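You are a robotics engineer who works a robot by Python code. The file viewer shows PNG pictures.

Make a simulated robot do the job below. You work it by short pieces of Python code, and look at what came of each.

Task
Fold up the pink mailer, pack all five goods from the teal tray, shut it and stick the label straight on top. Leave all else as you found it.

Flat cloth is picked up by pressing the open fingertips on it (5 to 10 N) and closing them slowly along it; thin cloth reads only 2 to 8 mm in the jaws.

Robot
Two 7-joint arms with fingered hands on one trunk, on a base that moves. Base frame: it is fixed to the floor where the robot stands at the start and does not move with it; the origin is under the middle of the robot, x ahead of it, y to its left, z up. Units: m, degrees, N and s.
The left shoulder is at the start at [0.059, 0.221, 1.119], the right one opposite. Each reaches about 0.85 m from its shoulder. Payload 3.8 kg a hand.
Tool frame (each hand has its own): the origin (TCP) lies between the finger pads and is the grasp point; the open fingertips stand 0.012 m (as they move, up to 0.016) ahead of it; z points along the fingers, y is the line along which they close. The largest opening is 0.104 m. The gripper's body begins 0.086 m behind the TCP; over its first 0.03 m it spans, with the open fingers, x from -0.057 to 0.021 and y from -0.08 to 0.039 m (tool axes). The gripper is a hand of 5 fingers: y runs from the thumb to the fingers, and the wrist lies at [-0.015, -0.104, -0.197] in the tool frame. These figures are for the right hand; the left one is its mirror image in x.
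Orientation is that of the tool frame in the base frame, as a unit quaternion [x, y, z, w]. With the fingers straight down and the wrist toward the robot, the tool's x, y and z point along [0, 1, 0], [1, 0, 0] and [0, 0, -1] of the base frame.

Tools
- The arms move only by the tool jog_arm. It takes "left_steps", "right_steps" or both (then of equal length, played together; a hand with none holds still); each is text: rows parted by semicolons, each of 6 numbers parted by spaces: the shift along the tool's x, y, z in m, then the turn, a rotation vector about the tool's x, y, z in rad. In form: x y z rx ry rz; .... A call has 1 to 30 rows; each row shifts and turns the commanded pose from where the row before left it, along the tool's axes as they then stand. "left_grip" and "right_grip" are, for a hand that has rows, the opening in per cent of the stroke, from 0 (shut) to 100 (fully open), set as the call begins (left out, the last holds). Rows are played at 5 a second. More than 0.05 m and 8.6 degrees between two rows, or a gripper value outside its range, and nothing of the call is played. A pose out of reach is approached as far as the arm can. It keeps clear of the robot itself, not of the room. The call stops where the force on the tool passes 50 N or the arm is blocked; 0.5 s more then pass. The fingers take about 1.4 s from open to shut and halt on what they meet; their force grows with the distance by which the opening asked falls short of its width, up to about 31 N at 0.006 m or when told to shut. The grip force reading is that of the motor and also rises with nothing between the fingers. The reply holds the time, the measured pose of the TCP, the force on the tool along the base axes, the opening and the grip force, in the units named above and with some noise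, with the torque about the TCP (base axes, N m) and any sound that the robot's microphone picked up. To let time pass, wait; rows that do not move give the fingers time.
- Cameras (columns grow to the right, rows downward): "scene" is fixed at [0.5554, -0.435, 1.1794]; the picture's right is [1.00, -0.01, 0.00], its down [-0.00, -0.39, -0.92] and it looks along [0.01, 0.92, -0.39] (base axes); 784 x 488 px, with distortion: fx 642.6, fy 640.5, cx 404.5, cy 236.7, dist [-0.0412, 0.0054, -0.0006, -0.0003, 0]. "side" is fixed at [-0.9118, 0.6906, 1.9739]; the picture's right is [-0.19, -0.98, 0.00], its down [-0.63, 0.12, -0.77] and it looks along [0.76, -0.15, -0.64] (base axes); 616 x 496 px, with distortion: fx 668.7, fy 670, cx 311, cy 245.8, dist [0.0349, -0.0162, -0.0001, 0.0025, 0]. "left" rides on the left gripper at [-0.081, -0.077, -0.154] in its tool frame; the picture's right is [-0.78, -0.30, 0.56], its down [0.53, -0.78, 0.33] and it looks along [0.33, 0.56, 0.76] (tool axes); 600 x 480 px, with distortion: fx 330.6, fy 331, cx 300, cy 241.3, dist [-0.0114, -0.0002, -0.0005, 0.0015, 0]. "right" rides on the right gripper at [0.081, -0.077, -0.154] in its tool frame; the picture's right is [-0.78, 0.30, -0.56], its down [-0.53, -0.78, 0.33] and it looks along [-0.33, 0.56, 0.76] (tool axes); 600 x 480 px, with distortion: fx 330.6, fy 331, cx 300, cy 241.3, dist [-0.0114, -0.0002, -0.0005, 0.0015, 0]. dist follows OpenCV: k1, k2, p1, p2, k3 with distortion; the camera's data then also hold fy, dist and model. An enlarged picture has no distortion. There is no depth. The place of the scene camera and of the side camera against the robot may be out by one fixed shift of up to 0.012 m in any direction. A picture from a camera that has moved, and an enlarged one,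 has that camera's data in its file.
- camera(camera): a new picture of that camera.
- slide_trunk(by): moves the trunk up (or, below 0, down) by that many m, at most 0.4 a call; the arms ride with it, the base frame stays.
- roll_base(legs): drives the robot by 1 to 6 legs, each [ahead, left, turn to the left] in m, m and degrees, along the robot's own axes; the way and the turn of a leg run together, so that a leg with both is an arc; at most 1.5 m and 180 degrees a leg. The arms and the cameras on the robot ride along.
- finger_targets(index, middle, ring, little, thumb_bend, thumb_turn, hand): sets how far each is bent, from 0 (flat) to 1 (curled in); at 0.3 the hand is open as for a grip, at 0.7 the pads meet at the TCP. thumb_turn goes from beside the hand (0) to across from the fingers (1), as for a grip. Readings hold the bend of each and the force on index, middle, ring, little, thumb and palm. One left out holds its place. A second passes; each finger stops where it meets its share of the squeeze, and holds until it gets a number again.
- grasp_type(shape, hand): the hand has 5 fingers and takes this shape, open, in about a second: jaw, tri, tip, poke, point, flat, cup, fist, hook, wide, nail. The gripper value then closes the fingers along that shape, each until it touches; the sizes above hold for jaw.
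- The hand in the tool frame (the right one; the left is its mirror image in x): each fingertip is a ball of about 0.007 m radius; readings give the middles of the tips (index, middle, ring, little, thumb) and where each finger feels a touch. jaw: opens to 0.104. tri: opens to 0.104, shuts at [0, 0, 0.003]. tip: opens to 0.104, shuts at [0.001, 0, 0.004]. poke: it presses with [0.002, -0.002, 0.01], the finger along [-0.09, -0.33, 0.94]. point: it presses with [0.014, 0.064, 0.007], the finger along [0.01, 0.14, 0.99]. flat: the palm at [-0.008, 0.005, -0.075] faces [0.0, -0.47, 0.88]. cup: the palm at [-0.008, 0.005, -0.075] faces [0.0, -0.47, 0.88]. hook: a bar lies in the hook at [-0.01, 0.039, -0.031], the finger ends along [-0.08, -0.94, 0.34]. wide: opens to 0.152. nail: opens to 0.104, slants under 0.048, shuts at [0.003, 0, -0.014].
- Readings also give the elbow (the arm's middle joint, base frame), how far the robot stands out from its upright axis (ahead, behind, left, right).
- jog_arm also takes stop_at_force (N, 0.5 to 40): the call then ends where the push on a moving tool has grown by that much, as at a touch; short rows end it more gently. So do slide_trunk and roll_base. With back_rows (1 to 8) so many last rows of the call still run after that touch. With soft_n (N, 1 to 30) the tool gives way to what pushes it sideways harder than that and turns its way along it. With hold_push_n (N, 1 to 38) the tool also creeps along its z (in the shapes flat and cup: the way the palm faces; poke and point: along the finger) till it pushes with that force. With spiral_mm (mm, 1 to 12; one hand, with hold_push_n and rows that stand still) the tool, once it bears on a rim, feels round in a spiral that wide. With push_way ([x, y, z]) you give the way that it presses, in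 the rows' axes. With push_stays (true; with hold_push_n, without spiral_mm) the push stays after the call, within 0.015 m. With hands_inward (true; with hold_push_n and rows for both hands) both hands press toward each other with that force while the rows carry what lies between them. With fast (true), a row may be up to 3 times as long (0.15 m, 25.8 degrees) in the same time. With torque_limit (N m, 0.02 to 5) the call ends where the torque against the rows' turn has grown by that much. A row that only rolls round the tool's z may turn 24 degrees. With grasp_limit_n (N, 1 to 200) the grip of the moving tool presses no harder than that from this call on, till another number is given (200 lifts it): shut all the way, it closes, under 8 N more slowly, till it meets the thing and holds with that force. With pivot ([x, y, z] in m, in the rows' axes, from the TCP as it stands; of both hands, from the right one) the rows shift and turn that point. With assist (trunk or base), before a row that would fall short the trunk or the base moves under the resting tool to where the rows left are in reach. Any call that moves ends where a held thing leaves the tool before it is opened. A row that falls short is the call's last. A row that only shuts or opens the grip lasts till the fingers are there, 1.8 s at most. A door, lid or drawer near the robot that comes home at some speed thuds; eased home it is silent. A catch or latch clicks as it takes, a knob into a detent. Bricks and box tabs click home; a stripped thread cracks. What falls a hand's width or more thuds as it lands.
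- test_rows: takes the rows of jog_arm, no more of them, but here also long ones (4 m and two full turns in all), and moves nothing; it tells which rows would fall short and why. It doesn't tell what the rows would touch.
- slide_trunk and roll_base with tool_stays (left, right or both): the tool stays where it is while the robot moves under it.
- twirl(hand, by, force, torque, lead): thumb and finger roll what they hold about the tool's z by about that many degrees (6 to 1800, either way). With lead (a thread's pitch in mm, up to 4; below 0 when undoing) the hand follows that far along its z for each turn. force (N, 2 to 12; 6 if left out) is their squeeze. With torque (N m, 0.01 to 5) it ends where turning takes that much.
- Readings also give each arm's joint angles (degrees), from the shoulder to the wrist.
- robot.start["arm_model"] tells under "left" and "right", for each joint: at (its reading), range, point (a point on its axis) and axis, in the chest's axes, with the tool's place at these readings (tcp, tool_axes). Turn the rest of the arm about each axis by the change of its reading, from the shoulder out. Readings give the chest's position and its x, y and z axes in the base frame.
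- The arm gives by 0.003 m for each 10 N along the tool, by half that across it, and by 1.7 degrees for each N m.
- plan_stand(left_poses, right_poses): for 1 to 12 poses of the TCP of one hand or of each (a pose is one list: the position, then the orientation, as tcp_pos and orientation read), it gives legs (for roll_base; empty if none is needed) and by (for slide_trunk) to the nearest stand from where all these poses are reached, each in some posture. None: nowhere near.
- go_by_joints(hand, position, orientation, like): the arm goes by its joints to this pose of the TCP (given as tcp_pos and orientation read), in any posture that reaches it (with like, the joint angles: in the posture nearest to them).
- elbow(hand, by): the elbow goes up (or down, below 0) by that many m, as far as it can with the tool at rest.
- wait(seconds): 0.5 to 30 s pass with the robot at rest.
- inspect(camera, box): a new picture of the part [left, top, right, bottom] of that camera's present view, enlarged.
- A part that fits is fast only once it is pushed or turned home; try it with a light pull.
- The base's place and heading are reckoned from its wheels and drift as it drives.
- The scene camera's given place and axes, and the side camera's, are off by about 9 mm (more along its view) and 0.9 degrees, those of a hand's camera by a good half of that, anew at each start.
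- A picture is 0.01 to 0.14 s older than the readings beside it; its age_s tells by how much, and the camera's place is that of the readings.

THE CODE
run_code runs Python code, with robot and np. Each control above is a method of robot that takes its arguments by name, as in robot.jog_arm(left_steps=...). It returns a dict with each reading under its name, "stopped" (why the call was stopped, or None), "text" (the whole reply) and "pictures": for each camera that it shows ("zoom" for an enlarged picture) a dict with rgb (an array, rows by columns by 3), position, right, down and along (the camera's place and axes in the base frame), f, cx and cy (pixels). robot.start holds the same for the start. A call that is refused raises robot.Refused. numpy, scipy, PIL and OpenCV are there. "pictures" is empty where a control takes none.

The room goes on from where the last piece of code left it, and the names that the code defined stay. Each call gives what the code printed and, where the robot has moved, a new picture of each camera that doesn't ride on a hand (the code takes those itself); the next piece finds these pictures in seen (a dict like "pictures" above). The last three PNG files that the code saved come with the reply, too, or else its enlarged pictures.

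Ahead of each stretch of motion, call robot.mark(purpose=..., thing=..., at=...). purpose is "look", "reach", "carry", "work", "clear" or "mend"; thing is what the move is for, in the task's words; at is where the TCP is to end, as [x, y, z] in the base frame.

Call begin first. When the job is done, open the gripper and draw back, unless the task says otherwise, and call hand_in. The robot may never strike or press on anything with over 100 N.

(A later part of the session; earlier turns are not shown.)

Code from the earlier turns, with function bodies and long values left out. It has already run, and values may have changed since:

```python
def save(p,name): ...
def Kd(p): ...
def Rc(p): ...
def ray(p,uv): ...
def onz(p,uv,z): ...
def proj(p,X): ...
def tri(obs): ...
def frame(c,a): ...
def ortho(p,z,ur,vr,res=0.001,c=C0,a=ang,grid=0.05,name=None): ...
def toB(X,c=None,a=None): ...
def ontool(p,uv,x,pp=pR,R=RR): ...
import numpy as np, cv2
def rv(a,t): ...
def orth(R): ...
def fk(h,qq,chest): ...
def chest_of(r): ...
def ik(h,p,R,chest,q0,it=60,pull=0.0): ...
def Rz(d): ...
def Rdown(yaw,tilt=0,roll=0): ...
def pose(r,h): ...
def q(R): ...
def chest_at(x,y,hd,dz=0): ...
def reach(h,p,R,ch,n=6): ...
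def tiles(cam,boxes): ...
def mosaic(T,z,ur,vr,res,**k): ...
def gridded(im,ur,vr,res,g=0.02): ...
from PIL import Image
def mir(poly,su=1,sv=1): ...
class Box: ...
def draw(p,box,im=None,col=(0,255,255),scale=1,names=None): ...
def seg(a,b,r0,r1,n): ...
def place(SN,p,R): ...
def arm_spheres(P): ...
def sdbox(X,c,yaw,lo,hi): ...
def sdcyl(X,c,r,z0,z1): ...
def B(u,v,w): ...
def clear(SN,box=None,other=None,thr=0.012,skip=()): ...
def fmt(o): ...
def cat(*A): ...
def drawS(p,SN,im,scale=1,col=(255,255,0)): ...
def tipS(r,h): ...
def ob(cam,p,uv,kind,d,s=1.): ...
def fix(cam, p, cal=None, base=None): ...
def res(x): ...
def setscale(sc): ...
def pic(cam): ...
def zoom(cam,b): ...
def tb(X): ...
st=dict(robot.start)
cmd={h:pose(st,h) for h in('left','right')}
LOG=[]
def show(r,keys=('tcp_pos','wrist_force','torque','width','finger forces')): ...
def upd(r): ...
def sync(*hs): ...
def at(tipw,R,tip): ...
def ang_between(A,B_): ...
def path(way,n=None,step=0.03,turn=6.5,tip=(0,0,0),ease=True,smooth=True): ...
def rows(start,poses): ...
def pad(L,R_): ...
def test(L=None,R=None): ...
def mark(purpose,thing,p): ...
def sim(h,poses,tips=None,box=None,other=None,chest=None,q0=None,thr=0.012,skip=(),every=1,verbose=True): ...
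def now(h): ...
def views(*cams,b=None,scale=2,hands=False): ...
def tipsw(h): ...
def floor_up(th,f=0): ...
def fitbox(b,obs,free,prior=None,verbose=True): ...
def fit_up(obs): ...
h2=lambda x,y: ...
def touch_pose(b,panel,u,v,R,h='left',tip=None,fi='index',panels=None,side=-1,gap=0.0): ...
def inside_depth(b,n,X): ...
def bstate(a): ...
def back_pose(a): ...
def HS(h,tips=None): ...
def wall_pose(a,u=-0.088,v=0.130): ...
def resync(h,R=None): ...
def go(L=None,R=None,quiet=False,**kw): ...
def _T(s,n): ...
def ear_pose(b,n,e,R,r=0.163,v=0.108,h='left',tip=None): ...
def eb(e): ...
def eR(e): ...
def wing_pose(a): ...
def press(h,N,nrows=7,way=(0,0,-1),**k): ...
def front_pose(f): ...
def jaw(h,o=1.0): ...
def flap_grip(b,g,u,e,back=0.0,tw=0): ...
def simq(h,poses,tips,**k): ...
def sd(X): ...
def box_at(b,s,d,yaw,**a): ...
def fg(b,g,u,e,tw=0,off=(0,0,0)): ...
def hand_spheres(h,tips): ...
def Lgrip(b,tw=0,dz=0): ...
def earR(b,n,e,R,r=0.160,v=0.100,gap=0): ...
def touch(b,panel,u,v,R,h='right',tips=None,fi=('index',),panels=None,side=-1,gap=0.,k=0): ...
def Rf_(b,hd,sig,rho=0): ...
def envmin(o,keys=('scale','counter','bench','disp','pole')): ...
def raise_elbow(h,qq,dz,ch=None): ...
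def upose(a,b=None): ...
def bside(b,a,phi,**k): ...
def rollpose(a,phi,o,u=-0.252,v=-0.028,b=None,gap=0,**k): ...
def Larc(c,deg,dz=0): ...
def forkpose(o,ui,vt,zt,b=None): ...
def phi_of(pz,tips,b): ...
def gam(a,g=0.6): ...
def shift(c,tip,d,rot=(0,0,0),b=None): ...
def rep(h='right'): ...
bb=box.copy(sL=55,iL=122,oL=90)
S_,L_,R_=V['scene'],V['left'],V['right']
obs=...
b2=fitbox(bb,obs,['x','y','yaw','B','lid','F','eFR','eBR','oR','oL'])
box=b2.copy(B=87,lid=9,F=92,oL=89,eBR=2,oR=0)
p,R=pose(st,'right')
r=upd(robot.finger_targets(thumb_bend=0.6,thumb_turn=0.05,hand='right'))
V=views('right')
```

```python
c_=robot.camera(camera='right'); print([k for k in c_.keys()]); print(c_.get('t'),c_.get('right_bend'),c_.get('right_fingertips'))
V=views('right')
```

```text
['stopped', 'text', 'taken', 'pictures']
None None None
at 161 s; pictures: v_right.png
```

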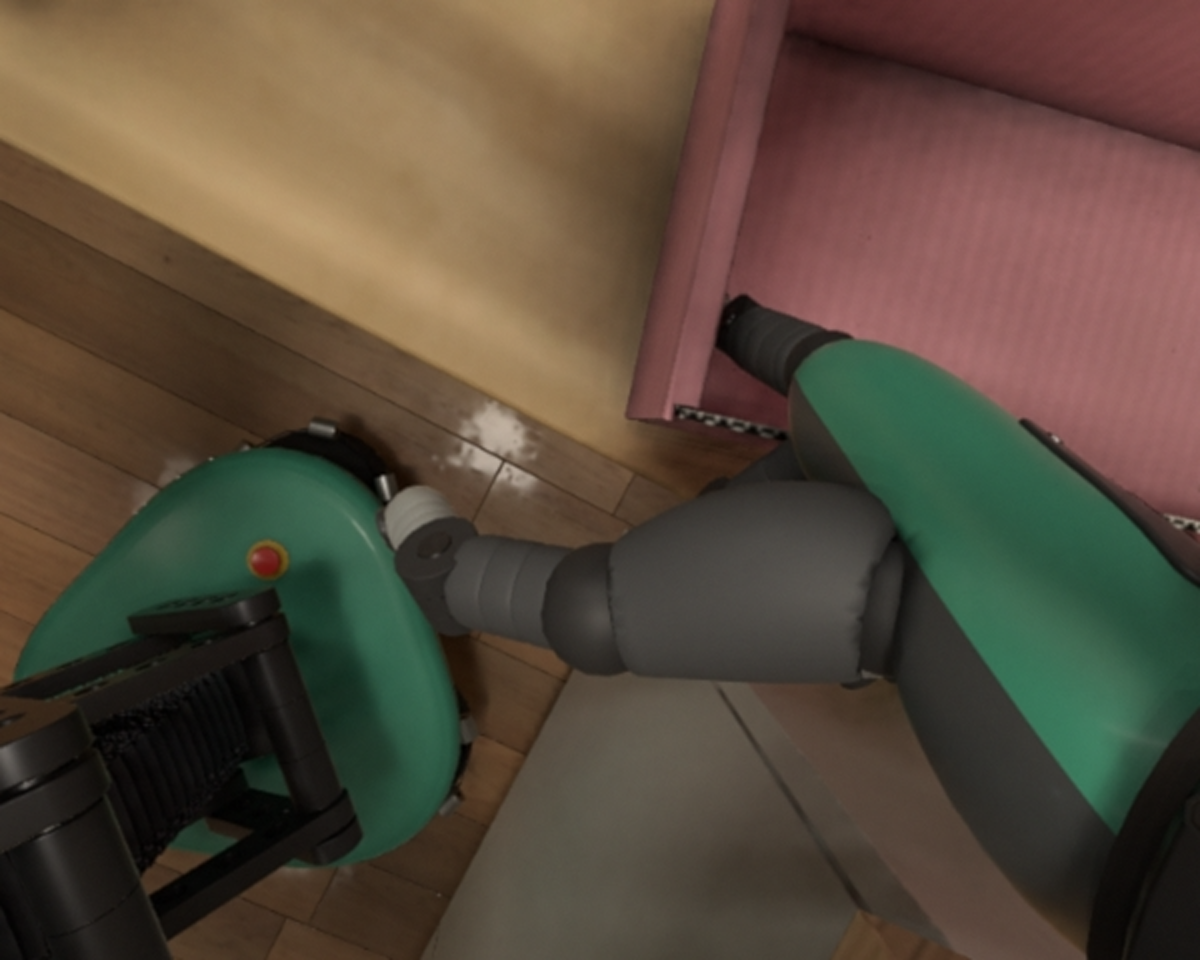

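```python
r=upd(robot.wait(seconds=1.0)); print(r['stopped'],st['right_bend'],st['right_fingertips'][4],box.inv(tipsw('right')).round(4)); rep()
V=views('right')
```

```text
None [0.0, 1.0, 1.0, 1.0, 0.38, 0.29] [0.0831, -0.0067, -0.0382] [[-0.1048 -0.0311  0.0182]
 [-0.0935 -0.106   0.1022]
 [-0.0768 -0.1094  0.1036]
 [-0.0655 -0.1105  0.104 ]
 [-0.1832 -0.0771  0.1051]]
right tip [-0.1048 -0.0311  0.0182] F box [ 3.4 -0.9  1.3] ff [3.8, 0.5, 0.0, 0.1, 0.0, 0.0] touch [0.0158, 0.0957, -0.0227] Ltq [0.07, -0.02, -0.52] LF [-2.8  0.9 12.6] snd []
at 162 s; pictures: scene, side, v_right.png
```

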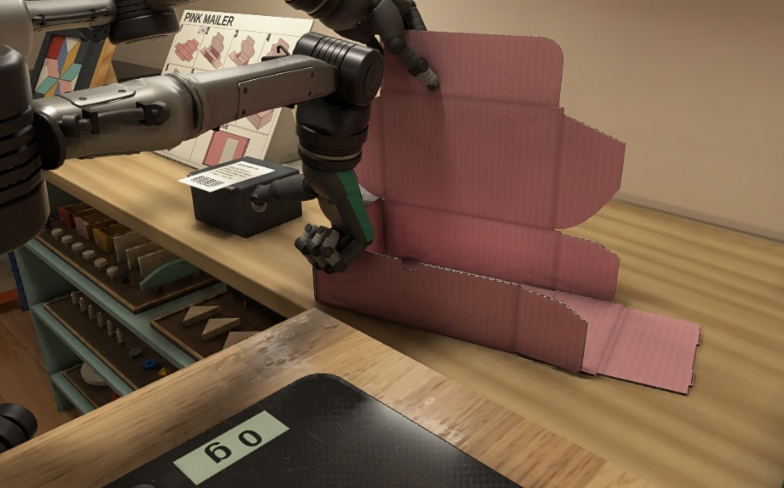

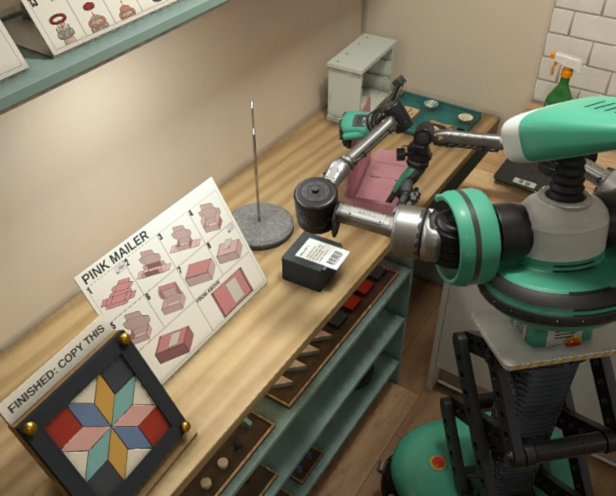

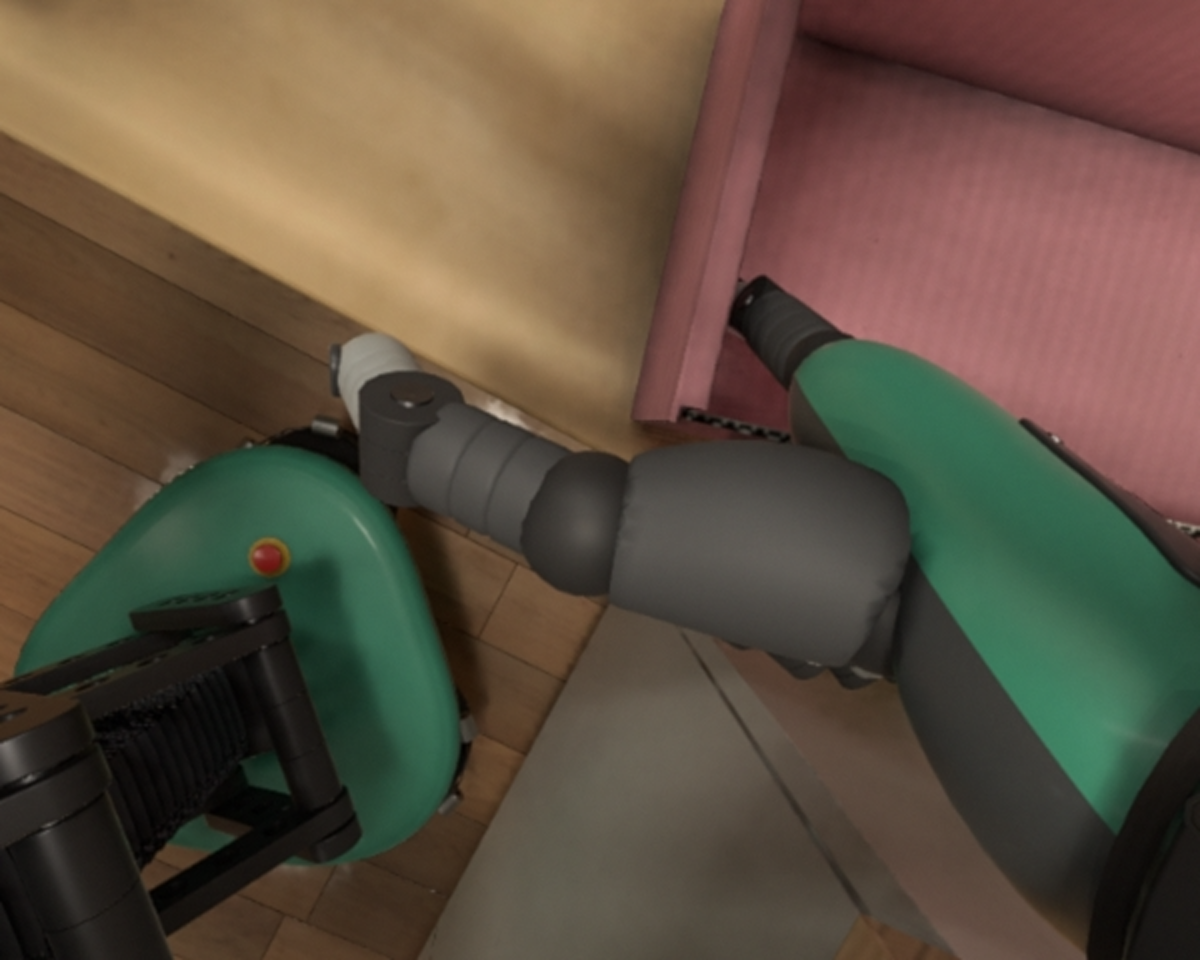

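```python
r=upd(robot.finger_targets(thumb_bend=0.95,thumb_turn=0.1,hand='right')); print(r['stopped'],st['right_bend'],st['right_fingertips'][4],box.inv(tipsw('right'))[4].round(4)); rep()
r=upd(robot.wait(seconds=0.5)); print(r['stopped'],st['right_bend'],st['right_fingertips'][4],box.inv(tipsw('right'))[4].round(4)); rep()
V=views('right')
```

```text
None [0.0, 1.0, 1.0, 1.0, 1.0, 0.38] [0.052, 0.0368, -0.044] [-0.1429 -0.0556  0.0773]
right tip [-0.1013 -0.03    0.0194] F box [ 3.6 -0.9  1.2] ff [2.4, 2.9, 0.0, 0.0, 0.0, 0.1] touch [0.0166, 0.0978, -0.0268] Ltq [0.04, -0.02, -0.47] LF [-2.5  0.2 10.3] snd []
None [0.04, 0.98, 1.0, 1.0, 1.0, 0.53] [0.0452, 0.0363, -0.0407] [-0.1386 -0.0599  0.0741]
right tip [-0.1033 -0.0395  0.016 ] F box [ 1.3 -1.3  2. ] ff [3.8, 3.9, 0.0, 0.0, 0.1, 0.0] touch [0.0123, 0.0923, -0.0181] Ltq [0.05, -0.07, -0.48] LF [-3.9  0.4 11.5] snd []
at 164 s; pictures: scene, side, v_right.png
```

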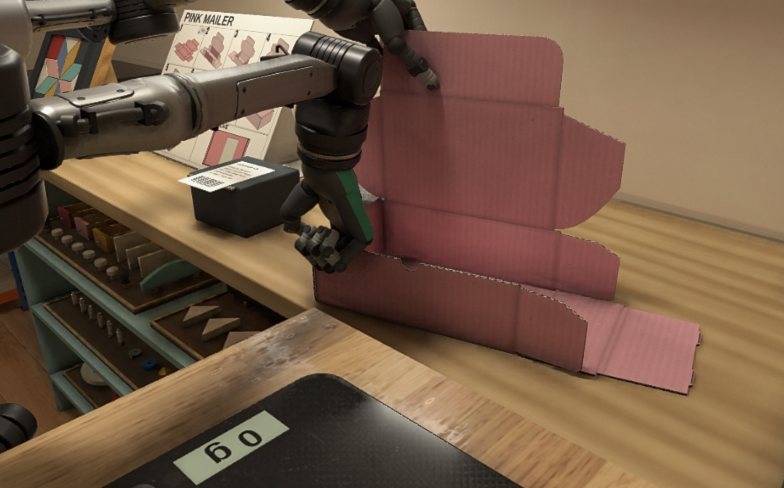

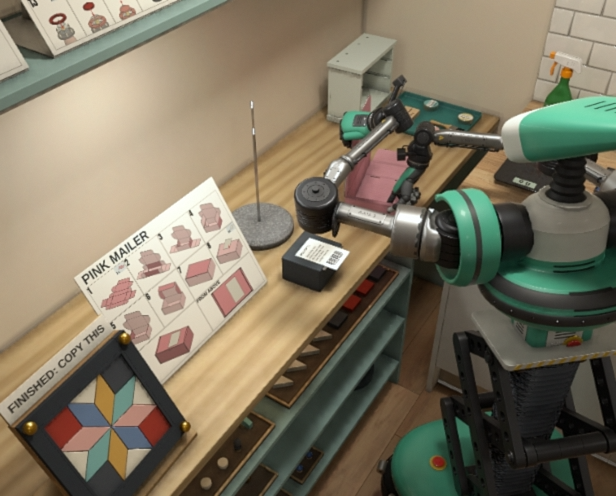

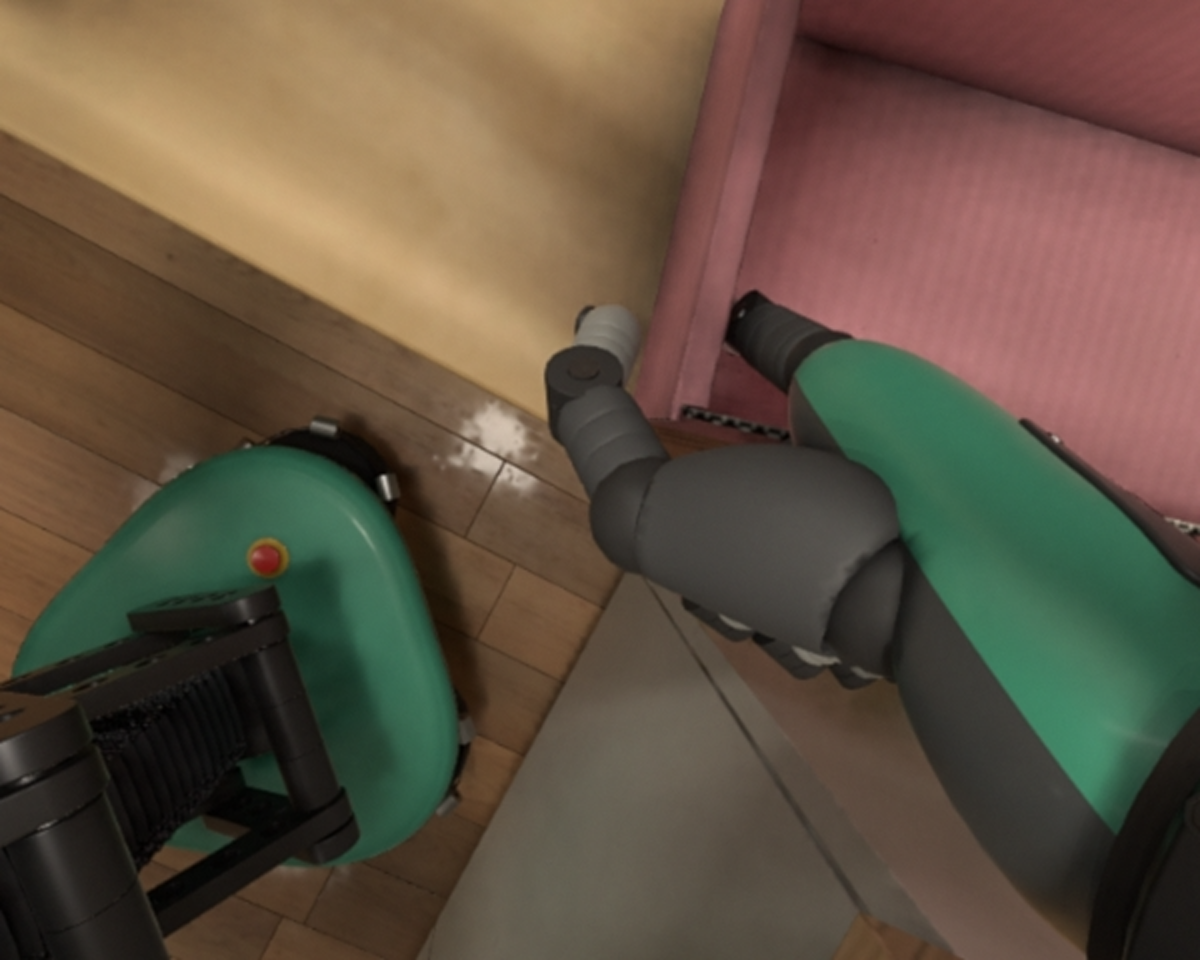

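```python
T6=np.array(st['right_fingertips']); T6[0]=[0.0105,0.096,-0.0245]; print(T6)
bb=box.copy(sL=55,iL=124,oL=90)
Lnow=now('left'); HS6=hand_spheres('right',T6)
print('now',fmt(clear(place(HS6,*pose(st,'right')),bb,Lnow,0.03)))
Rcur=cmd['right'][1]; print('cur ang',ang_between(Rcur,box.Rh(68,-36,12)))
res=[]
ch=chest_of(st); q0=np.radians(st['right_joint angles'])
for yaw in range(40,100,5):
  for tilt in range(-60,-20,4):
    for roll in range(5,50,2):
        R=box.Rh(yaw,tilt,roll); d=box.R.T@R@(T6[0]-T6[4])
        if abs(d[0]-0.008)>0.0015: continue
        for vt in(-0.056,-0.046):
            p,_=at(box.P(-0.114,vt,0.0825),R,T6[4]); SN=place(HS6,p,R); c=clear(SN,bb,Lnow,0.06)
            f=min([v for (a,b),v in c.items() if b in('F','eFL','sL','oL','iL') and a not in('thumb','index')]+[1])
            fi=c.get(('index','F'),1); ot=min([v for (a,b),v in c.items() if b.startswith('other')]+[0.06])
            res.append((yaw,tilt,roll,vt,d[1],0.0825+d[2],f,fi,c.get(('index','sL'),1),ot,ang_between(R,Rcur)))
res=np.array(res); ok=res[(res[:,6]>0.004)&(res[:,9]>0.02)]
np.set_printoptions(suppress=True,linewidth=200)
print(ok[np.argsort(ok[:,5])][:25].round(3)); print(ok[np.argsort(ok[:,10])][:15].round(3))
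```

```text
[[ 0.0105  0.096  -0.0245]
 [-0.0079 -0.0082 -0.0545]
 [-0.0252 -0.0109 -0.0631]
 [-0.0357 -0.0098 -0.0673]
 [ 0.0452  0.0363 -0.0407]]
now index/iL:-1 middle/F:1 index/eFL:5 index/sL:7 thumb/oL:7 ring/F:7 thumb/sL:8 index/F:8 index/oL:9 index/floor:12 thumb/eFL:12 thumb/F:14 thumb/iL:14 index/bench:15 palm/F:15 middle/iL:17 little/F:17 palm/iL:19 palm/sL:19 middle/sL:20 middle/eFL:21 middle/oL:22 palm/oL:27 palm/eFL:29
cur ang 2.005754652224031
[]
[]
at 164 s; pictures: none, as the robot has not moved
```

```python
print(len(res)); 
print(res[np.argsort(-res[:,6])][:25].round(3))
ok=res[(res[:,9]>0.02)]; print(ok[np.argsort(-ok[:,6])][:25].round(3))
```

```text
272
[[ 40.    -52.     45.     -0.056   0.028   0.018   0.001  -0.01    0.031   0.06   40.009]
 [ 40.    -56.     39.     -0.056   0.02    0.015   0.001  -0.008   0.031   0.06   36.357]
 [ 40.    -48.     49.     -0.056   0.032   0.02    0.001  -0.01    0.031   0.06   43.21 ]
 [ 40.    -56.     41.     -0.056   0.022   0.016   0.     -0.009   0.031   0.06   37.577]
 [ 95.    -60.     23.     -0.046   0.017   0.014  -0.      0.034   0.019  -0.001  41.263]
 [ 40.    -60.     35.     -0.056   0.015   0.014  -0.001  -0.006   0.031   0.06   35.084]
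 [ 40.    -52.     47.     -0.056   0.029   0.018  -0.001  -0.01    0.031   0.06   41.454]
 [ 40.    -60.     37.     -0.056   0.017   0.014  -0.001  -0.007   0.031   0.06   36.076]
 [ 45.    -48.     45.     -0.056   0.03    0.019  -0.001  -0.009   0.031   0.06   37.701]
 [ 95.    -56.     23.     -0.046   0.021   0.015  -0.002   0.038   0.019   0.006  38.449]
 [ 45.    -48.     47.     -0.056   0.032   0.019  -0.002  -0.009   0.031   0.06   39.312]
 [ 95.    -52.     23.     -0.046   0.025   0.016  -0.003   0.042   0.02    0.014  35.853]
 [ 45.    -52.     41.     -0.056   0.025   0.017  -0.003  -0.007   0.031   0.06   34.756]
 [ 45.    -52.     43.     -0.056   0.027   0.017  -0.003  -0.007   0.031   0.06   36.236]
 [ 95.    -48.     23.     -0.046   0.029   0.018  -0.004   0.041   0.02    0.023  33.524]
 [ 45.    -56.     37.     -0.056   0.019   0.015  -0.004  -0.005   0.031   0.06   32.713]
 [ 95.    -44.     23.     -0.046   0.033   0.02   -0.005   0.04    0.019   0.033  31.523]
 [ 45.    -56.     39.     -0.056   0.021   0.015  -0.005  -0.005   0.031   0.06   34.002]
 [ 50.    -44.     47.     -0.056   0.034   0.021  -0.005  -0.007   0.031   0.06   37.558]
 [ 90.    -60.     23.     -0.046   0.016   0.014  -0.005   0.033   0.022  -0.     37.277]
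 [ 50.    -44.     49.     -0.056   0.035   0.021  -0.005  -0.007   0.031   0.06   39.337]
 [ 45.    -60.     33.     -0.056   0.014   0.013  -0.006  -0.003   0.031   0.056  31.752]
 [ 45.    -60.     35.     -0.056   0.015   0.014  -0.006  -0.004   0.031   0.06   32.79 ]
 [ 50.    -48.     43.     -0.056   0.029   0.018  -0.006  -0.005   0.031   0.06   34.011]
 [ 90.    -56.     23.     -0.046   0.02    0.015  -0.006   0.037   0.022   0.007  34.303]]
[[ 40.    -52.     45.     -0.056   0.028   0.018   0.001  -0.01    0.031   0.06   40.009]
 [ 40.    -56.     39.     -0.056   0.02    0.015   0.001  -0.008   0.031   0.06   36.357]
 [ 40.    -48.     49.     -0.056   0.032   0.02    0.001  -0.01    0.031   0.06   43.21 ]
 [ 40.    -56.     41.     -0.056   0.022   0.016   0.     -0.009   0.031   0.06   37.577]
 [ 40.    -60.     35.     -0.056   0.015   0.014  -0.001  -0.006   0.031   0.06   35.084]
 [ 40.    -52.     47.     -0.056   0.029   0.018  -0.001  -0.01    0.031   0.06   41.454]
 [ 40.    -60.     37.     -0.056   0.017   0.014  -0.001  -0.007   0.031   0.06   36.076]
 [ 45.    -48.     45.     -0.056   0.03    0.019  -0.001  -0.009   0.031   0.06   37.701]
 [ 45.    -48.     47.     -0.056   0.032   0.019  -0.002  -0.009   0.031   0.06   39.312]
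 [ 45.    -52.     41.     -0.056   0.025   0.017  -0.003  -0.007   0.031   0.06   34.756]
 [ 45.    -52.     43.     -0.056   0.027   0.017  -0.003  -0.007   0.031   0.06   36.236]
 [ 95.    -48.     23.     -0.046   0.029   0.018  -0.004   0.041   0.02    0.023  33.524]
 [ 45.    -56.     37.     -0.056   0.019   0.015  -0.004  -0.005   0.031   0.06   32.713]
 [ 95.    -44.     23.     -0.046   0.033   0.02   -0.005   0.04    0.019   0.033  31.523]
 [ 45.    -56.     39.     -0.056   0.021   0.015  -0.005  -0.005   0.031   0.06   34.002]
 [ 50.    -44.     47.     -0.056   0.034   0.021  -0.005  -0.007   0.031   0.06   37.558]
 [ 50.    -44.     49.     -0.056   0.035   0.021  -0.005  -0.007   0.031   0.06   39.337]
 [ 45.    -60.     33.     -0.056   0.014   0.013  -0.006  -0.003   0.031   0.056  31.752]
 [ 45.    -60.     35.     -0.056   0.015   0.014  -0.006  -0.004   0.031   0.06   32.79 ]
 [ 50.    -48.     43.     -0.056   0.029   0.018  -0.006  -0.005   0.031   0.06   34.011]
 [ 95.    -40.     23.     -0.046   0.036   0.022  -0.007   0.04    0.02    0.038  29.914]
 [ 50.    -48.     45.     -0.056   0.031   0.019  -0.007  -0.005   0.031   0.06   35.71 ]
 [ 40.    -48.     49.     -0.046   0.032   0.02   -0.007  -0.006   0.031   0.06   43.21 ]
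 [ 95.    -24.     27.     -0.046   0.049   0.032  -0.007   0.033   0.02    0.06   29.736]
 [ 95.    -24.     29.     -0.046   0.049   0.031  -0.008   0.032   0.02    0.06   30.521]]
at 164 s; pictures: none, as the robot has not moved
```

```python
def srch(TH_,vts,yaws=range(55,101,5),tilts=range(-52,-5,4),rolls=range(0,45,2),du=0.0075):
    T=T6.copy(); T[4]=TH_; H=hand_spheres('right',T); res=[]
    fist=~np.isin(H[1],['thumb','index','wrist','cam']); ix=H[1]=='index'
    for yaw in yaws:
      for tilt in tilts:
        for roll in rolls:
            R=box.Rh(yaw,tilt,roll); d=box.R.T@R@(T[0]-T[4])
            if abs(d[0]-du)>0.0012: continue
            for vt in vts:
                p,_=at(box.P(-0.114,vt,0.0825),R,T[4]); S,N=place(H,p,R)
                f=min((bb.dist(n,S[fist,:3])-S[fist,3]).min() for n in('F','sL','iL','floor'))
                fi=min((bb.dist(n,S[ix,:3])-S[ix,3]).min() for n in('F','B'))
                ld=min((bb.dist(n,S[:,:3])-S[:,3]).min() for n in('lid','wL','flap'))
                ot=(np.linalg.norm(S[:,None,:3]-Lnow[0][None,:,:3],axis=2)-S[:,3:4]-Lnow[0][:,3]).min()-0.01
                res.append((yaw,tilt,roll,vt,vt+d[1],0.0825+d[2],f,fi,ld,ot,ang_between(R,Rcur)))
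    res=np.array(res); ok=res[(res[:,6]>0.006)&(res[:,9]>0.02)&(res[:,7]>0.003)]
    print('thumb',TH_,len(ok)); print(ok[np.argsort(ok[:,10]+300*(ok[:,3]+0.056)+500*ok[:,5])][:8].round(3))
for TH_ in([0.045,0.036,-0.041],[0.035,0.035,-0.035],[0.028,0.033,-0.031],[0.02,0.033,-0.027]): srch(TH_,(-0.058,-0.045,-0.03,-0.015,0.0))
```

```text
thumb [0.045, 0.036, -0.041] 60
[[ 75.    -40.     36.      0.      0.035   0.021   0.008   0.03    0.044   0.022  24.849]
 [ 80.    -36.     34.      0.      0.038   0.023   0.012   0.027   0.041   0.026  24.365]
 [100.    -40.     22.     -0.03    0.007   0.022   0.006   0.058   0.027   0.021  34.335]
 [ 95.    -36.     24.     -0.015   0.025   0.024   0.012   0.04    0.038   0.027  29.117]
 [ 85.    -36.     32.      0.      0.038   0.023   0.016   0.027   0.038   0.02   25.561]
 [ 75.    -36.     38.      0.      0.038   0.023   0.007   0.027   0.043   0.035  26.258]
 [ 95.    -32.     26.     -0.015   0.028   0.026   0.01    0.037   0.047   0.037  29.205]
 [ 85.    -32.     32.      0.      0.042   0.025   0.015   0.024   0.037   0.032  25.128]]
thumb [0.035, 0.035, -0.035] 99
[[ 90.    -36.     20.     -0.03    0.013   0.032   0.006   0.052   0.059   0.021  23.123]
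 [ 85.    -36.     24.     -0.015   0.028   0.032   0.011   0.038   0.046   0.023  20.339]
 [ 85.    -36.     26.     -0.015   0.028   0.032   0.01    0.038   0.046   0.026  21.487]
 [ 85.    -32.     26.     -0.015   0.031   0.035   0.007   0.035   0.045   0.031  21.138]
 [100.    -36.     12.     -0.045   0.      0.034   0.007   0.05    0.057   0.024  32.042]
 [ 95.    -32.     16.     -0.03    0.017   0.036   0.01    0.049   0.055   0.024  26.759]
 [ 95.    -32.     18.     -0.03    0.017   0.036   0.009   0.049   0.056   0.026  26.976]
 [100.    -36.     10.     -0.045   0.      0.035   0.008   0.05    0.058   0.022  32.174]]
thumb [0.028, 0.033, -0.031] 122
[[ 75.    -36.     28.     -0.015   0.032   0.037   0.007   0.034   0.043   0.023  16.876]
 [ 80.    -32.     26.     -0.015   0.034   0.04    0.01    0.031   0.04    0.022  17.843]
 [ 95.    -32.      8.     -0.045   0.006   0.042   0.009   0.052   0.066   0.028  27.348]
 [ 90.    -28.     16.     -0.03    0.023   0.044   0.01    0.043   0.05    0.025  22.374]
 [ 90.    -28.     14.     -0.03    0.023   0.044   0.011   0.043   0.05    0.025  22.334]
 [ 95.    -28.     10.     -0.045   0.008   0.045   0.007   0.052   0.064   0.035  27.343]
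 [ 85.    -28.     22.     -0.015   0.037   0.043   0.013   0.029   0.037   0.022  19.623]
 [ 95.    -28.      8.     -0.045   0.008   0.045   0.008   0.052   0.064   0.036  27.769]]
thumb [0.02, 0.033, -0.027] 121
[[ 85.    -28.     10.     -0.045   0.009   0.05    0.007   0.053   0.063   0.027  18.436]
 [ 80.    -28.     22.     -0.03    0.024   0.049   0.007   0.042   0.048   0.021  16.322]
 [ 90.    -28.      2.     -0.058  -0.004   0.05    0.007   0.044   0.074   0.022  25.567]
 [ 90.    -24.      2.     -0.058  -0.001   0.054   0.006   0.044   0.072   0.033  26.926]
 [ 85.    -24.     16.     -0.03    0.026   0.053   0.012   0.04    0.045   0.027  19.679]
 [ 85.    -24.     14.     -0.03    0.026   0.053   0.013   0.04    0.046   0.027  19.649]
 [ 85.    -24.     12.     -0.03    0.026   0.053   0.014   0.041   0.046   0.028  19.82 ]
 [ 90.    -24.      6.     -0.045   0.012   0.054   0.011   0.054   0.059   0.036  25.215]]
at 164 s; pictures: none, as the robot has not moved
```

```python
HS6=hand_spheres('right',T6); fist=~np.isin(HS6[1],['thumb','index','wrist','cam'])
Lb=Larc(cmd['left'],-6)
print('L now',box.inv(cmd['left'][0]),'L back',box.inv(Lb[0]))
oL_,qL=simq('left',[Lb],st['left_fingertips'],box=None); Lback=oL_[0]
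def minw(o,v,gap=0.004):
    R=box.Rh(*o)
    for w in np.arange(0.015,0.07,0.001):
        p,_=at(box.P(-0.1055,v,w),R,T6[0]); S,N=place(HS6,p,R)
        if min((bb.dist(n,S[fist,:3])-S[fist,3]).min() for n in('F','sL','iL','floor'))>gap:
            break
    ot=(np.linalg.norm(S[:,None,:3]-Lback[0][None,:,:3],axis=2)-S[:,3:4]-Lback[0][:,3]).min()-0.01
    qq,e,P=ik('right',p,R,ch,q0)
    return '%2d/%2d/%d'%(w*1000,ot*1000,np.degrees(qq[6]))
for o in[(68,-36,12),(68,-44,12),(68,-44,20),(75,-44,20),(75,-44,28),(80,-44,20),(80,-40,28),(80,-40,32),(80,-36,34),(85,-40,30)]:
    print(o,[minw(o,v) for v in(-0.03,-0.015,0,0.01,0.02,0.03,0.04)], (box.R.T@box.Rh(*o)@(T6[4]-T6[0])).round(3))
```

```text
L now [[-0.0403  0.0695  0.2239]] L back [[-0.0403  0.0932  0.2228]]
   0   ('q', [98.0, 64.0, -75.0, 109.0, 46.0, -86.0, 119.0], 'elb', [-0.47, 0.05, 0.3])
(68, -36, 12) ['28/59/-154', '43/37/-156', '45/27/-159', '45/21/-162', '45/16/-163', '45/10/-163', '45/ 5/-163'] [-0.037 -0.027  0.054]
(68, -44, 12) ['30/34/-163', '38/18/-166', '36/11/-165', '25/13/-165', '18/11/-164', '18/ 6/-163', '18/ 2/-163'] [-0.033 -0.021  0.059]
(68, -44, 20) ['32/43/-168', '42/25/-170', '44/13/-170', '37/12/-170', '24/18/-170', '15/17/-170', '15/12/-170'] [-0.025 -0.024  0.062]
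(75, -44, 20) ['35/42/-170', '43/26/-170', '43/15/-170', '31/19/-170', '15/25/-170', '15/19/-170', '15/14/-170'] [-0.022 -0.027  0.062]
(75, -44, 28) ['40/58/-170', '51/42/-170', '51/32/-170', '44/30/-170', '26/37/-170', '15/32/-170', '15/23/-170'] [-0.014 -0.029  0.063]
(80, -44, 20) ['36/42/-170', '44/26/-170', '39/19/-170', '22/27/-170', '15/26/-170', '15/20/-170', '15/15/-170'] [-0.02  -0.029  0.062]
(80, -40, 28) ['43/67/-170', '54/50/-170', '54/39/-170', '46/37/-170', '30/42/-170', '15/44/-170', '15/35/-170'] [-0.013 -0.034  0.061]
(80, -40, 32) ['47/76/-170', '58/60/-170', '59/49/-170', '52/46/-170', '36/50/-170', '15/47/-170', '15/37/-170'] [-0.009 -0.034  0.061]
(80, -36, 34) ['48/90/-170', '60/74/-170', '65/62/-170', '61/56/-170', '49/56/-170', '34/59/-170', '15/53/-170'] [-0.009 -0.038  0.059]
(85, -40, 30) ['48/70/-170', '58/54/-170', '53/46/-170', '38/48/-170', '26/49/-170', '15/42/-170', '15/32/-170'] [-0.008 -0.035  0.061]
at 164 s; pictures: none, as the robot has not moved
```

```python
def srch2(TH_,vts,yaws=range(44,77,4),tilts=range(-52,-20,4),rolls=range(0,45,2),du=0.0085):
    T=T6.copy(); T[4]=TH_; H=hand_spheres('right',T); res=[]
    fist=~np.isin(H[1],['thumb','index','wrist','cam']); ix=H[1]=='index'
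    for yaw in yaws:
      for tilt in tilts:
        for roll in rolls:
            R=box.Rh(yaw,tilt,roll); d=box.R.T@R@(T[0]-T[4])
            if abs(d[0]-du)>0.0012: continue
            for vt in vts:
                p,_=at(box.P(-0.115,vt,0.0825),R,T[4]); S,N=place(H,p,R)
                f=min((bb.dist(n,S[fist,:3])-S[fist,3]).min() for n in('F','sL','iL','floor'))
                fi=min((bb.dist(n,S[ix,:3])-S[ix,3]).min() for n in('F','B'))
                ot=(np.linalg.norm(S[:,None,:3]-Lback[0][None,:,:3],axis=2)-S[:,3:4]-Lback[0][:,3]).min()-0.01
                if f<-0.004 or ot<0.015: continue
                qq,e,P=ik('right',p,R,ch,q0)
                res.append((yaw,tilt,roll,vt,vt+d[1],0.0825+d[2],f,fi,ot,ang_between(R,Rcur),np.degrees(qq[6]),np.degrees(qq[1]),np.degrees(qq[5])))
    res=np.array(res); print('thumb',TH_,len(res))
    if len(res): print(res[np.argsort(-res[:,6])][:8].round(3))
for TH_ in([0.036,0.033,-0.029],[0.028,0.029,-0.021]): srch2(TH_,(-0.06,-0.05,-0.04))
```

```text
thumb [0.036, 0.033, -0.029] 0
thumb [0.028, 0.029, -0.021] 11
[[  76.     -52.      22.      -0.04     0.003    0.029    0.008    0.06     0.015   20.621 -170.281  -21.281  102.61 ]
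 [  76.     -48.      24.      -0.04     0.007    0.032    0.005    0.059    0.022   18.799 -170.281  -21.281  101.768]
 [  76.     -44.      26.      -0.04     0.01     0.035    0.002    0.056    0.03    17.87  -170.281  -21.281   96.65 ]
 [  72.     -52.      24.      -0.04     0.003    0.029    0.002    0.058    0.022   19.604 -170.281  -21.281  101.15 ]
 [  72.     -52.      26.      -0.04     0.004    0.029    0.001    0.057    0.024   20.872 -170.281  -21.281  102.89 ]
 [  76.     -40.      28.      -0.04     0.013    0.039   -0.       0.053    0.039   17.969 -170.281  -14.397   93.939]
 [  76.     -52.      22.      -0.05    -0.007    0.029   -0.001    0.05     0.02    20.621 -170.281  -21.281  104.986]
 [  72.     -48.      28.      -0.04     0.007    0.032   -0.001    0.056    0.033   19.671 -170.281  -21.281  101.6  ]]
at 164 s; pictures: none, as the robot has not moved
```

```python
TL=jaw('left',0.35); print(TL)
Lc=cmd['left']; print((box.R.T@Lc[1]).round(2))
Rn=now('right')
tipm=(TL[0]+TL[1])/2
def Lpress(v,tilt,w,u=-0.1135,yaw=0,roll=0): return at(box.P(u,v,w),box.Rh(yaw,tilt,roll),tipm)
bl=box.copy(sL=55,iL=124,oL=90,flap=-8)
for tilt in(15,25,35):
  for v in(0.0,0.01):
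    P3=Lpress(v,tilt,0.086)
    W1=(Lc[0]+box.R@np.array([-0.095,0,0.012]),Lc[1])
    W2=at(box.P(-0.175,0.035,0.17),box.Rh(35,tilt*0.8,-12),tipm)
    pl=path([Lc,W1,W2,Lpress(v,tilt,0.11,u=-0.12),P3],tip=tipm)
    print(tilt,v,len(pl)); o,qq=simq('left',pl,TL,box=bl,other=Rn,thr=0.012,every=2)
```

```text
[[-0.006   0.0252  0.0073]
 [ 0.011   0.0252  0.0076]
 [ 0.0273  0.0262  0.0036]
 [ 0.0423  0.0265 -0.0108]
 [-0.     -0.0262  0.0063]]
[[-0.81 -0.07  0.58]
 [ 0.01  0.99  0.12]
 [-0.59  0.11 -0.8 ]]
15 0.0 22
   0  thumb/flap:7 thumb/lid:9 
   2  thumb/flap:6 thumb/lid:12 
   10  middle/wL:7 index/wL:11 
   12  middle/wL:2 ring/wL:11 
   14  ring/wL:-6 middle/wL:7 little/wL:9 
   16  little/wL:-6 ring/wL:5 
   18  little/wL:2 
   20  palm/wL:0 little/wL:5 
   21  middle/sL:-3 index/sL:-3 middle/iL:-1 index/iL:0 palm/wL:0 ring/sL:1 ring/iL:3 middle/oL:4 index/oL:4 little/wL:7 ring/oL:8 ('q', [86.0, 93.0, -85.0, 127.0, 75.0, -31.0, 12.0], 'elb', [-0.62, 0.02, 0.3])
15 0.01 22
   0  thumb/flap:7 thumb/lid:9 
   2  thumb/flap:6 thumb/lid:12 
   10  middle/wL:7 index/wL:11 
   12  middle/wL:2 ring/wL:11 
   14  ring/wL:-7 middle/wL:5 little/wL:9 
   16  little/wL:-8 ring/wL:-1 
   18  little/wL:-7 ring/wL:9 palm/wL:12 
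   20  palm/wL:-10 little/wL:-5 
   21  palm/wL:-10 middle/sL:-3 index/sL:-3 little/wL:-3 middle/iL:-1 index/iL:0 ring/sL:1 ring/iL:3 middle/oL:4 index/oL:4 ring/oL:8 little/lid:11 middle/eBL:11 ring/eBL:12 ('q', [86.0, 93.0, -85.0, 125.0, 78.0, -31.0, 9.0], 'elb', [-0.62, 0.02, 0.3])
25 0.0 21
   0  thumb/flap:7 thumb/lid:9 
   2  thumb/flap:6 thumb/lid:12 
   8 IKERR 3  
   10 IKERR 11 middle/wL:4 index/wL:10 
   12 IKERR 8 middle/wL:3 ring/wL:8 
   14  ring/wL:0 little/wL:1 
   16  little/wL:-2 
   18  little/wL:4 palm/wL:4 
   20  middle/sL:-3 index/sL:-3 middle/iL:-1 index/iL:0 palm/wL:1 ring/sL:1 ring/iL:3 middle/oL:4 index/oL:4 little/wL:6 ring/oL:8 ('q', [104.0, 97.0, -109.0, 129.0, 67.0, -17.0, 14.0], 'elb', [-0.64, 0.01, 0.29])
25 0.01 21
   0  thumb/flap:7 thumb/lid:9 
   2  thumb/flap:6 thumb/lid:12 
   8 IKERR 3  
   10 IKERR 12 middle/wL:4 index/wL:11 
   12 IKERR 8 middle/wL:3 ring/wL:8 
   14  ring/wL:-3 little/wL:1 middle/wL:12 
   16  little/wL:-9 ring/wL:5 
   18  little/wL:-6 palm/wL:-1 ring/wL:11 
   20  palm/wL:-9 little/wL:-3 middle/sL:-3 index/sL:-3 middle/iL:-1 index/iL:0 ring/sL:1 ring/iL:3 middle/oL:4 index/oL:4 ring/oL:8 middle/eBL:11 ring/eBL:11 ('q', [104.0, 97.0, -109.0, 127.0, 73.0, -17.0, 9.0], 'elb', [-0.64, 0.01, 0.29])
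35 0.0 21
   0  thumb/flap:7 thumb/lid:9 
   2  thumb/flap:6 thumb/lid:12 
   8 IKERR 13  
   10 IKERR 26 middle/wL:4 index/wL:11 
   12 IKERR 25 middle/wL:6 ring/wL:10 
   14 IKERR 9 ring/wL:2 little/wL:3 
   16  little/wL:0 
   18  little/wL:4 palm/wL:8 
   20  middle/sL:-3 index/sL:-3 middle/iL:-1 index/iL:0 ring/sL:1 palm/wL:2 ring/iL:3 middle/oL:4 index/oL:4 little/wL:6 ring/oL:7 ('q', [137.0, 106.0, -145.0, 129.0, 68.0, -9.0, 3.0], 'elb', [-0.66, -0.01, 0.24])
35 0.01 21
   0  thumb/flap:7 thumb/lid:9 
   2  thumb/flap:6 thumb/lid:12 
   8 IKERR 13  
   10 IKERR 26 middle/wL:4 index/wL:11 
   12 IKERR 25 middle/wL:6 ring/wL:10 
   14 IKERR 7 ring/wL:-1 little/wL:3 
   16  little/wL:-8 ring/wL:7 
   18  little/wL:-6 palm/wL:3 ring/wL:10 
   20  palm/wL:-7 little/wL:-4 middle/sL:-3 index/sL:-3 middle/iL:-1 index/iL:0 ring/sL:1 ring/iL:3 middle/oL:4 index/oL:4 ring/oL:7 ring/eBL:11 middle/eBL:11 ('q', [132.0, 104.0, -141.0, 127.0, 76.0, -7.0, -4.0], 'elb', [-0.66, -0.01, 0.25])
at 164 s; pictures: none, as the robot has not moved
```

```python
qL0=np.radians([86,93,-85,127,75,-31,12]); HL=hand_spheres('left',TL)
for yaw in(0,10):
  for tilt in(0,8,15):
    for roll in(-8,0,8):
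        P3=Lpress(0.003,tilt,0.086,yaw=yaw,roll=roll); qq,e,P=ik('left',*P3,ch,qL0); SN=cat(place(HL,*P3),arm_spheres(P))
        c=clear(SN,bl,Rn,0.03,skip=('sL','iL','oL','eBL','eFL','B','F'))
        print(yaw,tilt,roll,np.degrees(qq).round(0),round(e*1000),fmt(c))
print(robot.start['arm_model']['left'].keys() if isinstance(robot.start['arm_model']['left'],dict) else '')
print([j['range'] for j in robot.start['arm_model']['left']['joints']] if 'joints' in robot.start['arm_model']['left'] else robot.start['arm_model']['left'])
```

```text
0 0 -8 [ 90.  83. -81. 115.  94. -52.   5.] 0 palm/wL:-16 little/wL:-5 little/lid:3 palm/lid:7 ring/wL:12 ring/lid:13 index/other_index:21 cam/other_cam:24 index/other_palm:28 thumb/wL:30 palm/flap:30
0 0 0 [ 90.  83. -81. 120.  82. -54.  11.] 0 palm/wL:-2 little/wL:6 little/lid:11 palm/lid:13 cam/other_cam:20 index/other_index:20 ring/wL:23 index/other_palm:24 ring/lid:24
0 0 8 [ 90.  83. -81. 125.  71. -56.  17.] 0 palm/wL:12 little/wL:17 index/other_palm:19 index/other_index:20 little/lid:20 palm/other_cam:21 palm/lid:22 wrist/other_cam:24 cam/other_cam:24 palm/other_palm:28
0 8 -8 [ 88.  89. -83. 120.  93. -40.   3.] 0 palm/wL:-16 little/wL:-6 little/lid:8 ring/wL:11 ring/lid:18 palm/lid:19 index/other_index:21 index/other_palm:29 middle/wL:30
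0 8 0 [ 88.  89. -83. 124.  80. -42.  11.] 0 palm/wL:-3 little/wL:5 little/lid:14 index/other_index:20 ring/wL:22 palm/lid:24 index/other_palm:25 ring/lid:27
0 8 8 [ 88.  88. -83. 128.  67. -44.  18.] 0 palm/wL:11 little/wL:16 index/other_index:20 index/other_palm:20 little/lid:21
0 15 -8 [ 86.  93. -85. 122.  93. -30.   1.] 0 palm/wL:-14 little/wL:-6 ring/wL:11 little/lid:12 index/other_index:21 ring/lid:22 palm/lid:28 middle/wL:29 index/other_palm:30
0 15 0 [ 86.  93. -85. 127.  76. -31.  11.] 0 palm/wL:-3 little/wL:4 little/lid:17 index/other_index:20 ring/wL:21 index/other_palm:26 ring/lid:29
0 15 8 [ 86.  93. -85. 130.  61. -33.  20.] 0 palm/wL:9 little/wL:15 index/other_index:20 index/other_palm:22 little/lid:24
10 0 -8 [ 89.  84. -81. 120.  83. -52.  22.] 0 palm/wL:-10 little/wL:-4 little/lid:8 cam/other_cam:9 ring/wL:12 palm/lid:16 ring/lid:16 index/other_index:21 index/other_palm:29 middle/wL:30
10 0 0 [ 90.  83. -81. 124.  72. -56.  28.] 0 palm/wL:2 little/wL:7 cam/other_cam:7 little/lid:14 index/other_index:20 palm/lid:21 ring/wL:23 palm/other_cam:24 index/other_palm:25 ring/lid:25 wrist/other_cam:29
10 0 8 [ 90.  81. -81. 127.  63. -62.  32.] 0 palm/other_cam:10 wrist/other_cam:10 palm/wL:15 cam/other_cam:16 little/wL:19 index/other_index:20 index/other_palm:20 little/lid:20 palm/other_palm:26 palm/lid:27
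10 8 -8 [ 88.  90. -83. 125.  77. -41.  26.] 0 palm/wL:-7 little/wL:-2 ring/wL:13 little/lid:14 index/other_index:21 ring/lid:22 palm/lid:26 cam/other_cam:28 index/other_palm:29
10 8 0 [ 88.  88. -83. 129.  65. -46.  32.] 0 palm/wL:4 little/wL:8 little/lid:18 index/other_index:20 ring/wL:24 index/other_palm:25 ring/lid:28 cam/other_cam:29
10 8 8 [ 88.  86. -83. 132.  55. -52.  36.] 0 palm/wL:16 little/wL:19 index/other_index:20 index/other_palm:20 palm/other_cam:23 little/lid:24 wrist/other_cam:26 palm/other_palm:30
10 15 -8 [ 86.  93. -86. 128.  68. -31.  31.] 0 palm/wL:-6 little/wL:-1 ring/wL:14 little/lid:19 index/other_index:21 ring/lid:24 index/other_palm:29
10 15 0 [ 86.  92. -86. 132.  55. -36.  38.] 0 palm/wL:5 little/wL:9 index/other_index:20 little/lid:23 ring/wL:25 index/other_palm:26
10 15 8 [ 86.  91. -86. 135.  45. -42.  42.] 0 palm/wL:16 index/other_index:20 little/wL:20 index/other_palm:21 little/lid:27
dict_keys(['at', 'range', 'point', 'axis', 'slides', 'tcp', 'tool_axes'])
{'at': [19.45, 58.65, 30.44, 121.81, 65.75, -103.41, 13.44], 'range': [[-66.0, 170.0], [-23.0, 147.0], [-147.0, 147.0], [2.0, 144.0], [-164.0, 164.0], [-115.0, 115.0], [-172.0, 172.0]], 'point': [[0.0397, 0.152, 0.0002], [0.0397, 0.221, 0.0002], [0.0549, 0.2958, -0.0427], [0.1101, 0.4782, -0.1224], [0.1749, 0.48, -0.0347], [0.2813, 0.4296, 0.1547], [0.3214, 0.4296, 0.1171]], 'axis': [[0.0, -1.0, -0.0001], [0.9428, 0.0, 0.3333], [-0.1734, -0.8541, 0.4904], [0.7231, -0.4485, -0.5254], [-0.4768, 0.2262, -0.8494], [-0.1587, -0.9726, -0.1699], [-0.7304, -0.0001, 0.683]], 'slides': [False, False, False, False, False, False, False], 'tcp': [0.4181, 0.4146, -0.0216], 'tool_axes': [[-0.0001, 1.0, 0.0001], [0.9851, 0.0001, 0.1722], [0.1722, 0.0001, -0.9851]]}
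at 164 s; pictures: none, as the robot has not moved
```

```python
def LP(u,v,w,o=(3,8,6)): return at(box.P(u,v,w),box.Rh(*o),tipm)
print(box.inv(Lc[0]+Lc[1]@tipm))
for o in[(90,0,35),(90,7,35),(90,-7,35),(90,0,-35),(90,7,-35)]: print(o,round(ang_between(box.Rh(*o),Lc[1])))
W1=(Lc[0]+box.R@np.array([-0.080,0.004,0.014]),Lc[1]@np.eye(3))
W1=at(box.inv(W1[0]+W1[1]@tipm)[0]@box.R.T+box.c,box.Rh(85,5,-25),tipm)
W2=LP(-0.135,0.035,0.235,(45,3,-8))
W3=LP(-0.122,0.002,0.17,(10,7,4))
P3=LP(-0.1135,0.002,0.098)
pl=path([Lc,W1,W2,W3,P3],tip=tipm,turn=7.5); print(len(pl))
o,qq=simq('left',pl,TL,box=bl,other=Rn,thr=0.02,every=1)
test(L=pl)
```

```text
[[-0.0396  0.0954  0.2191]]
(90, 0, 35) 71
(90, 7, 35) 71
(90, -7, 35) 72
(90, 0, -35) 7
(90, 7, -35) 1
19
   0  thumb/flap:6 thumb/lid:8 
   1  thumb/flap:3 thumb/lid:9 
   2  thumb/flap:3 thumb/lid:12 thumb/wL:18 
   3  thumb/flap:14 thumb/lid:19 
   13  little/wL:14 
   14  little/wL:12 palm/other_cam:14 thumb/other_cam:19 
   15  palm/other_cam:8 little/wL:13 thumb/other_cam:18 little/lid:20 
   16  palm/other_cam:7 little/wL:13 little/lid:19 
   17  palm/other_cam:12 little/wL:14 palm/wL:17 little/lid:20 
   18  index/sL:8 palm/wL:9 middle/sL:10 index/iL:11 middle/iL:12 little/wL:14 index/oL:15 ring/sL:15 middle/oL:16 ring/iL:18 little/lid:20 ('q', [90.0, 88.0, -82.0, 129.0, 67.0, -47.0, 21.0], 'elb', [-0.6, 0.03, 0.29])
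every row is in reach
left fingertips at the last pose, as now bent (base frame): [[0.482, 0.263, 0.922], [0.489, 0.277, 0.925], [0.495, 0.292, 0.929], [0.5, 0.306, 0.943], [0.474, 0.272, 0.923]]
at 164 s; pictures: scene, side
```

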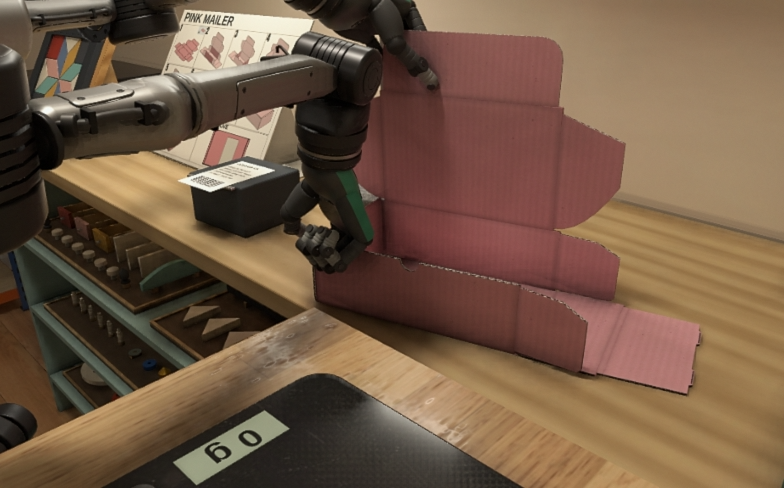

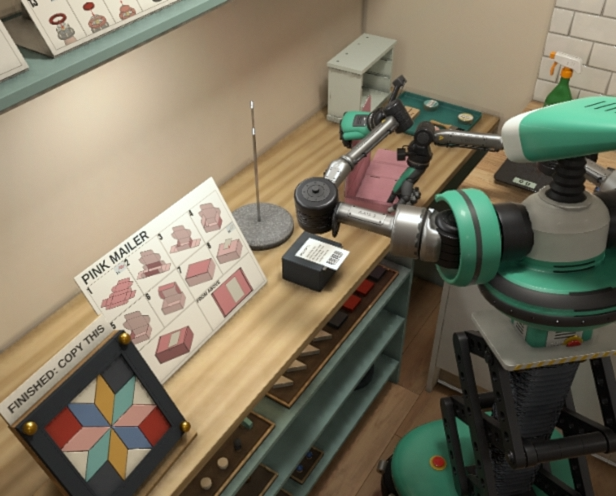

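```python
c=shift(cmd['right'],T6[0],(-0.0015,0,0.002),(0,6.0,0))
mark('work','pink mailer: hold the left wall between thumb and index',c[0])
r=go(R=path([cmd['right'],c],n=3,tip=T6[0])+[c]*2,quiet=True); print(r['stopped']); rep(); print(st['right_bend'],st['right_fingertips'][4],box.inv(tipsw('right'))[4].round(4),st['right_touch'],st['right_joint angles'])
V=views('right')
zl=zoom('left',(200,395,306,480)); Image.fromarray(gam(zl['rgb'])).save('zl.png')
```

```text
None
right tip [-0.1058 -0.03    0.0189] F box [ 2.9 -1.   0.8] ff [4.0, 1.3, 0.0, 0.0, 0.1, 0.0] touch [0.0194, 0.0961, -0.0244] Ltq [0.06, -0.07, -0.54] LF [-4.2  0.2 11.4] snd []
[0.0, 1.0, 1.0, 1.0, 1.0, 0.69] [0.0342, 0.0324, -0.0314] [-0.1295 -0.0706  0.0688] [[0.0194, 0.0961, -0.0244], [-0.0094, 0.037, -0.0574], None, None, None] [93.6, -8.2, -87.1, 52.0, -79.7, 86.0, -159.2]
at 166 s; pictures: scene, side, v_right.png, zl.png
```

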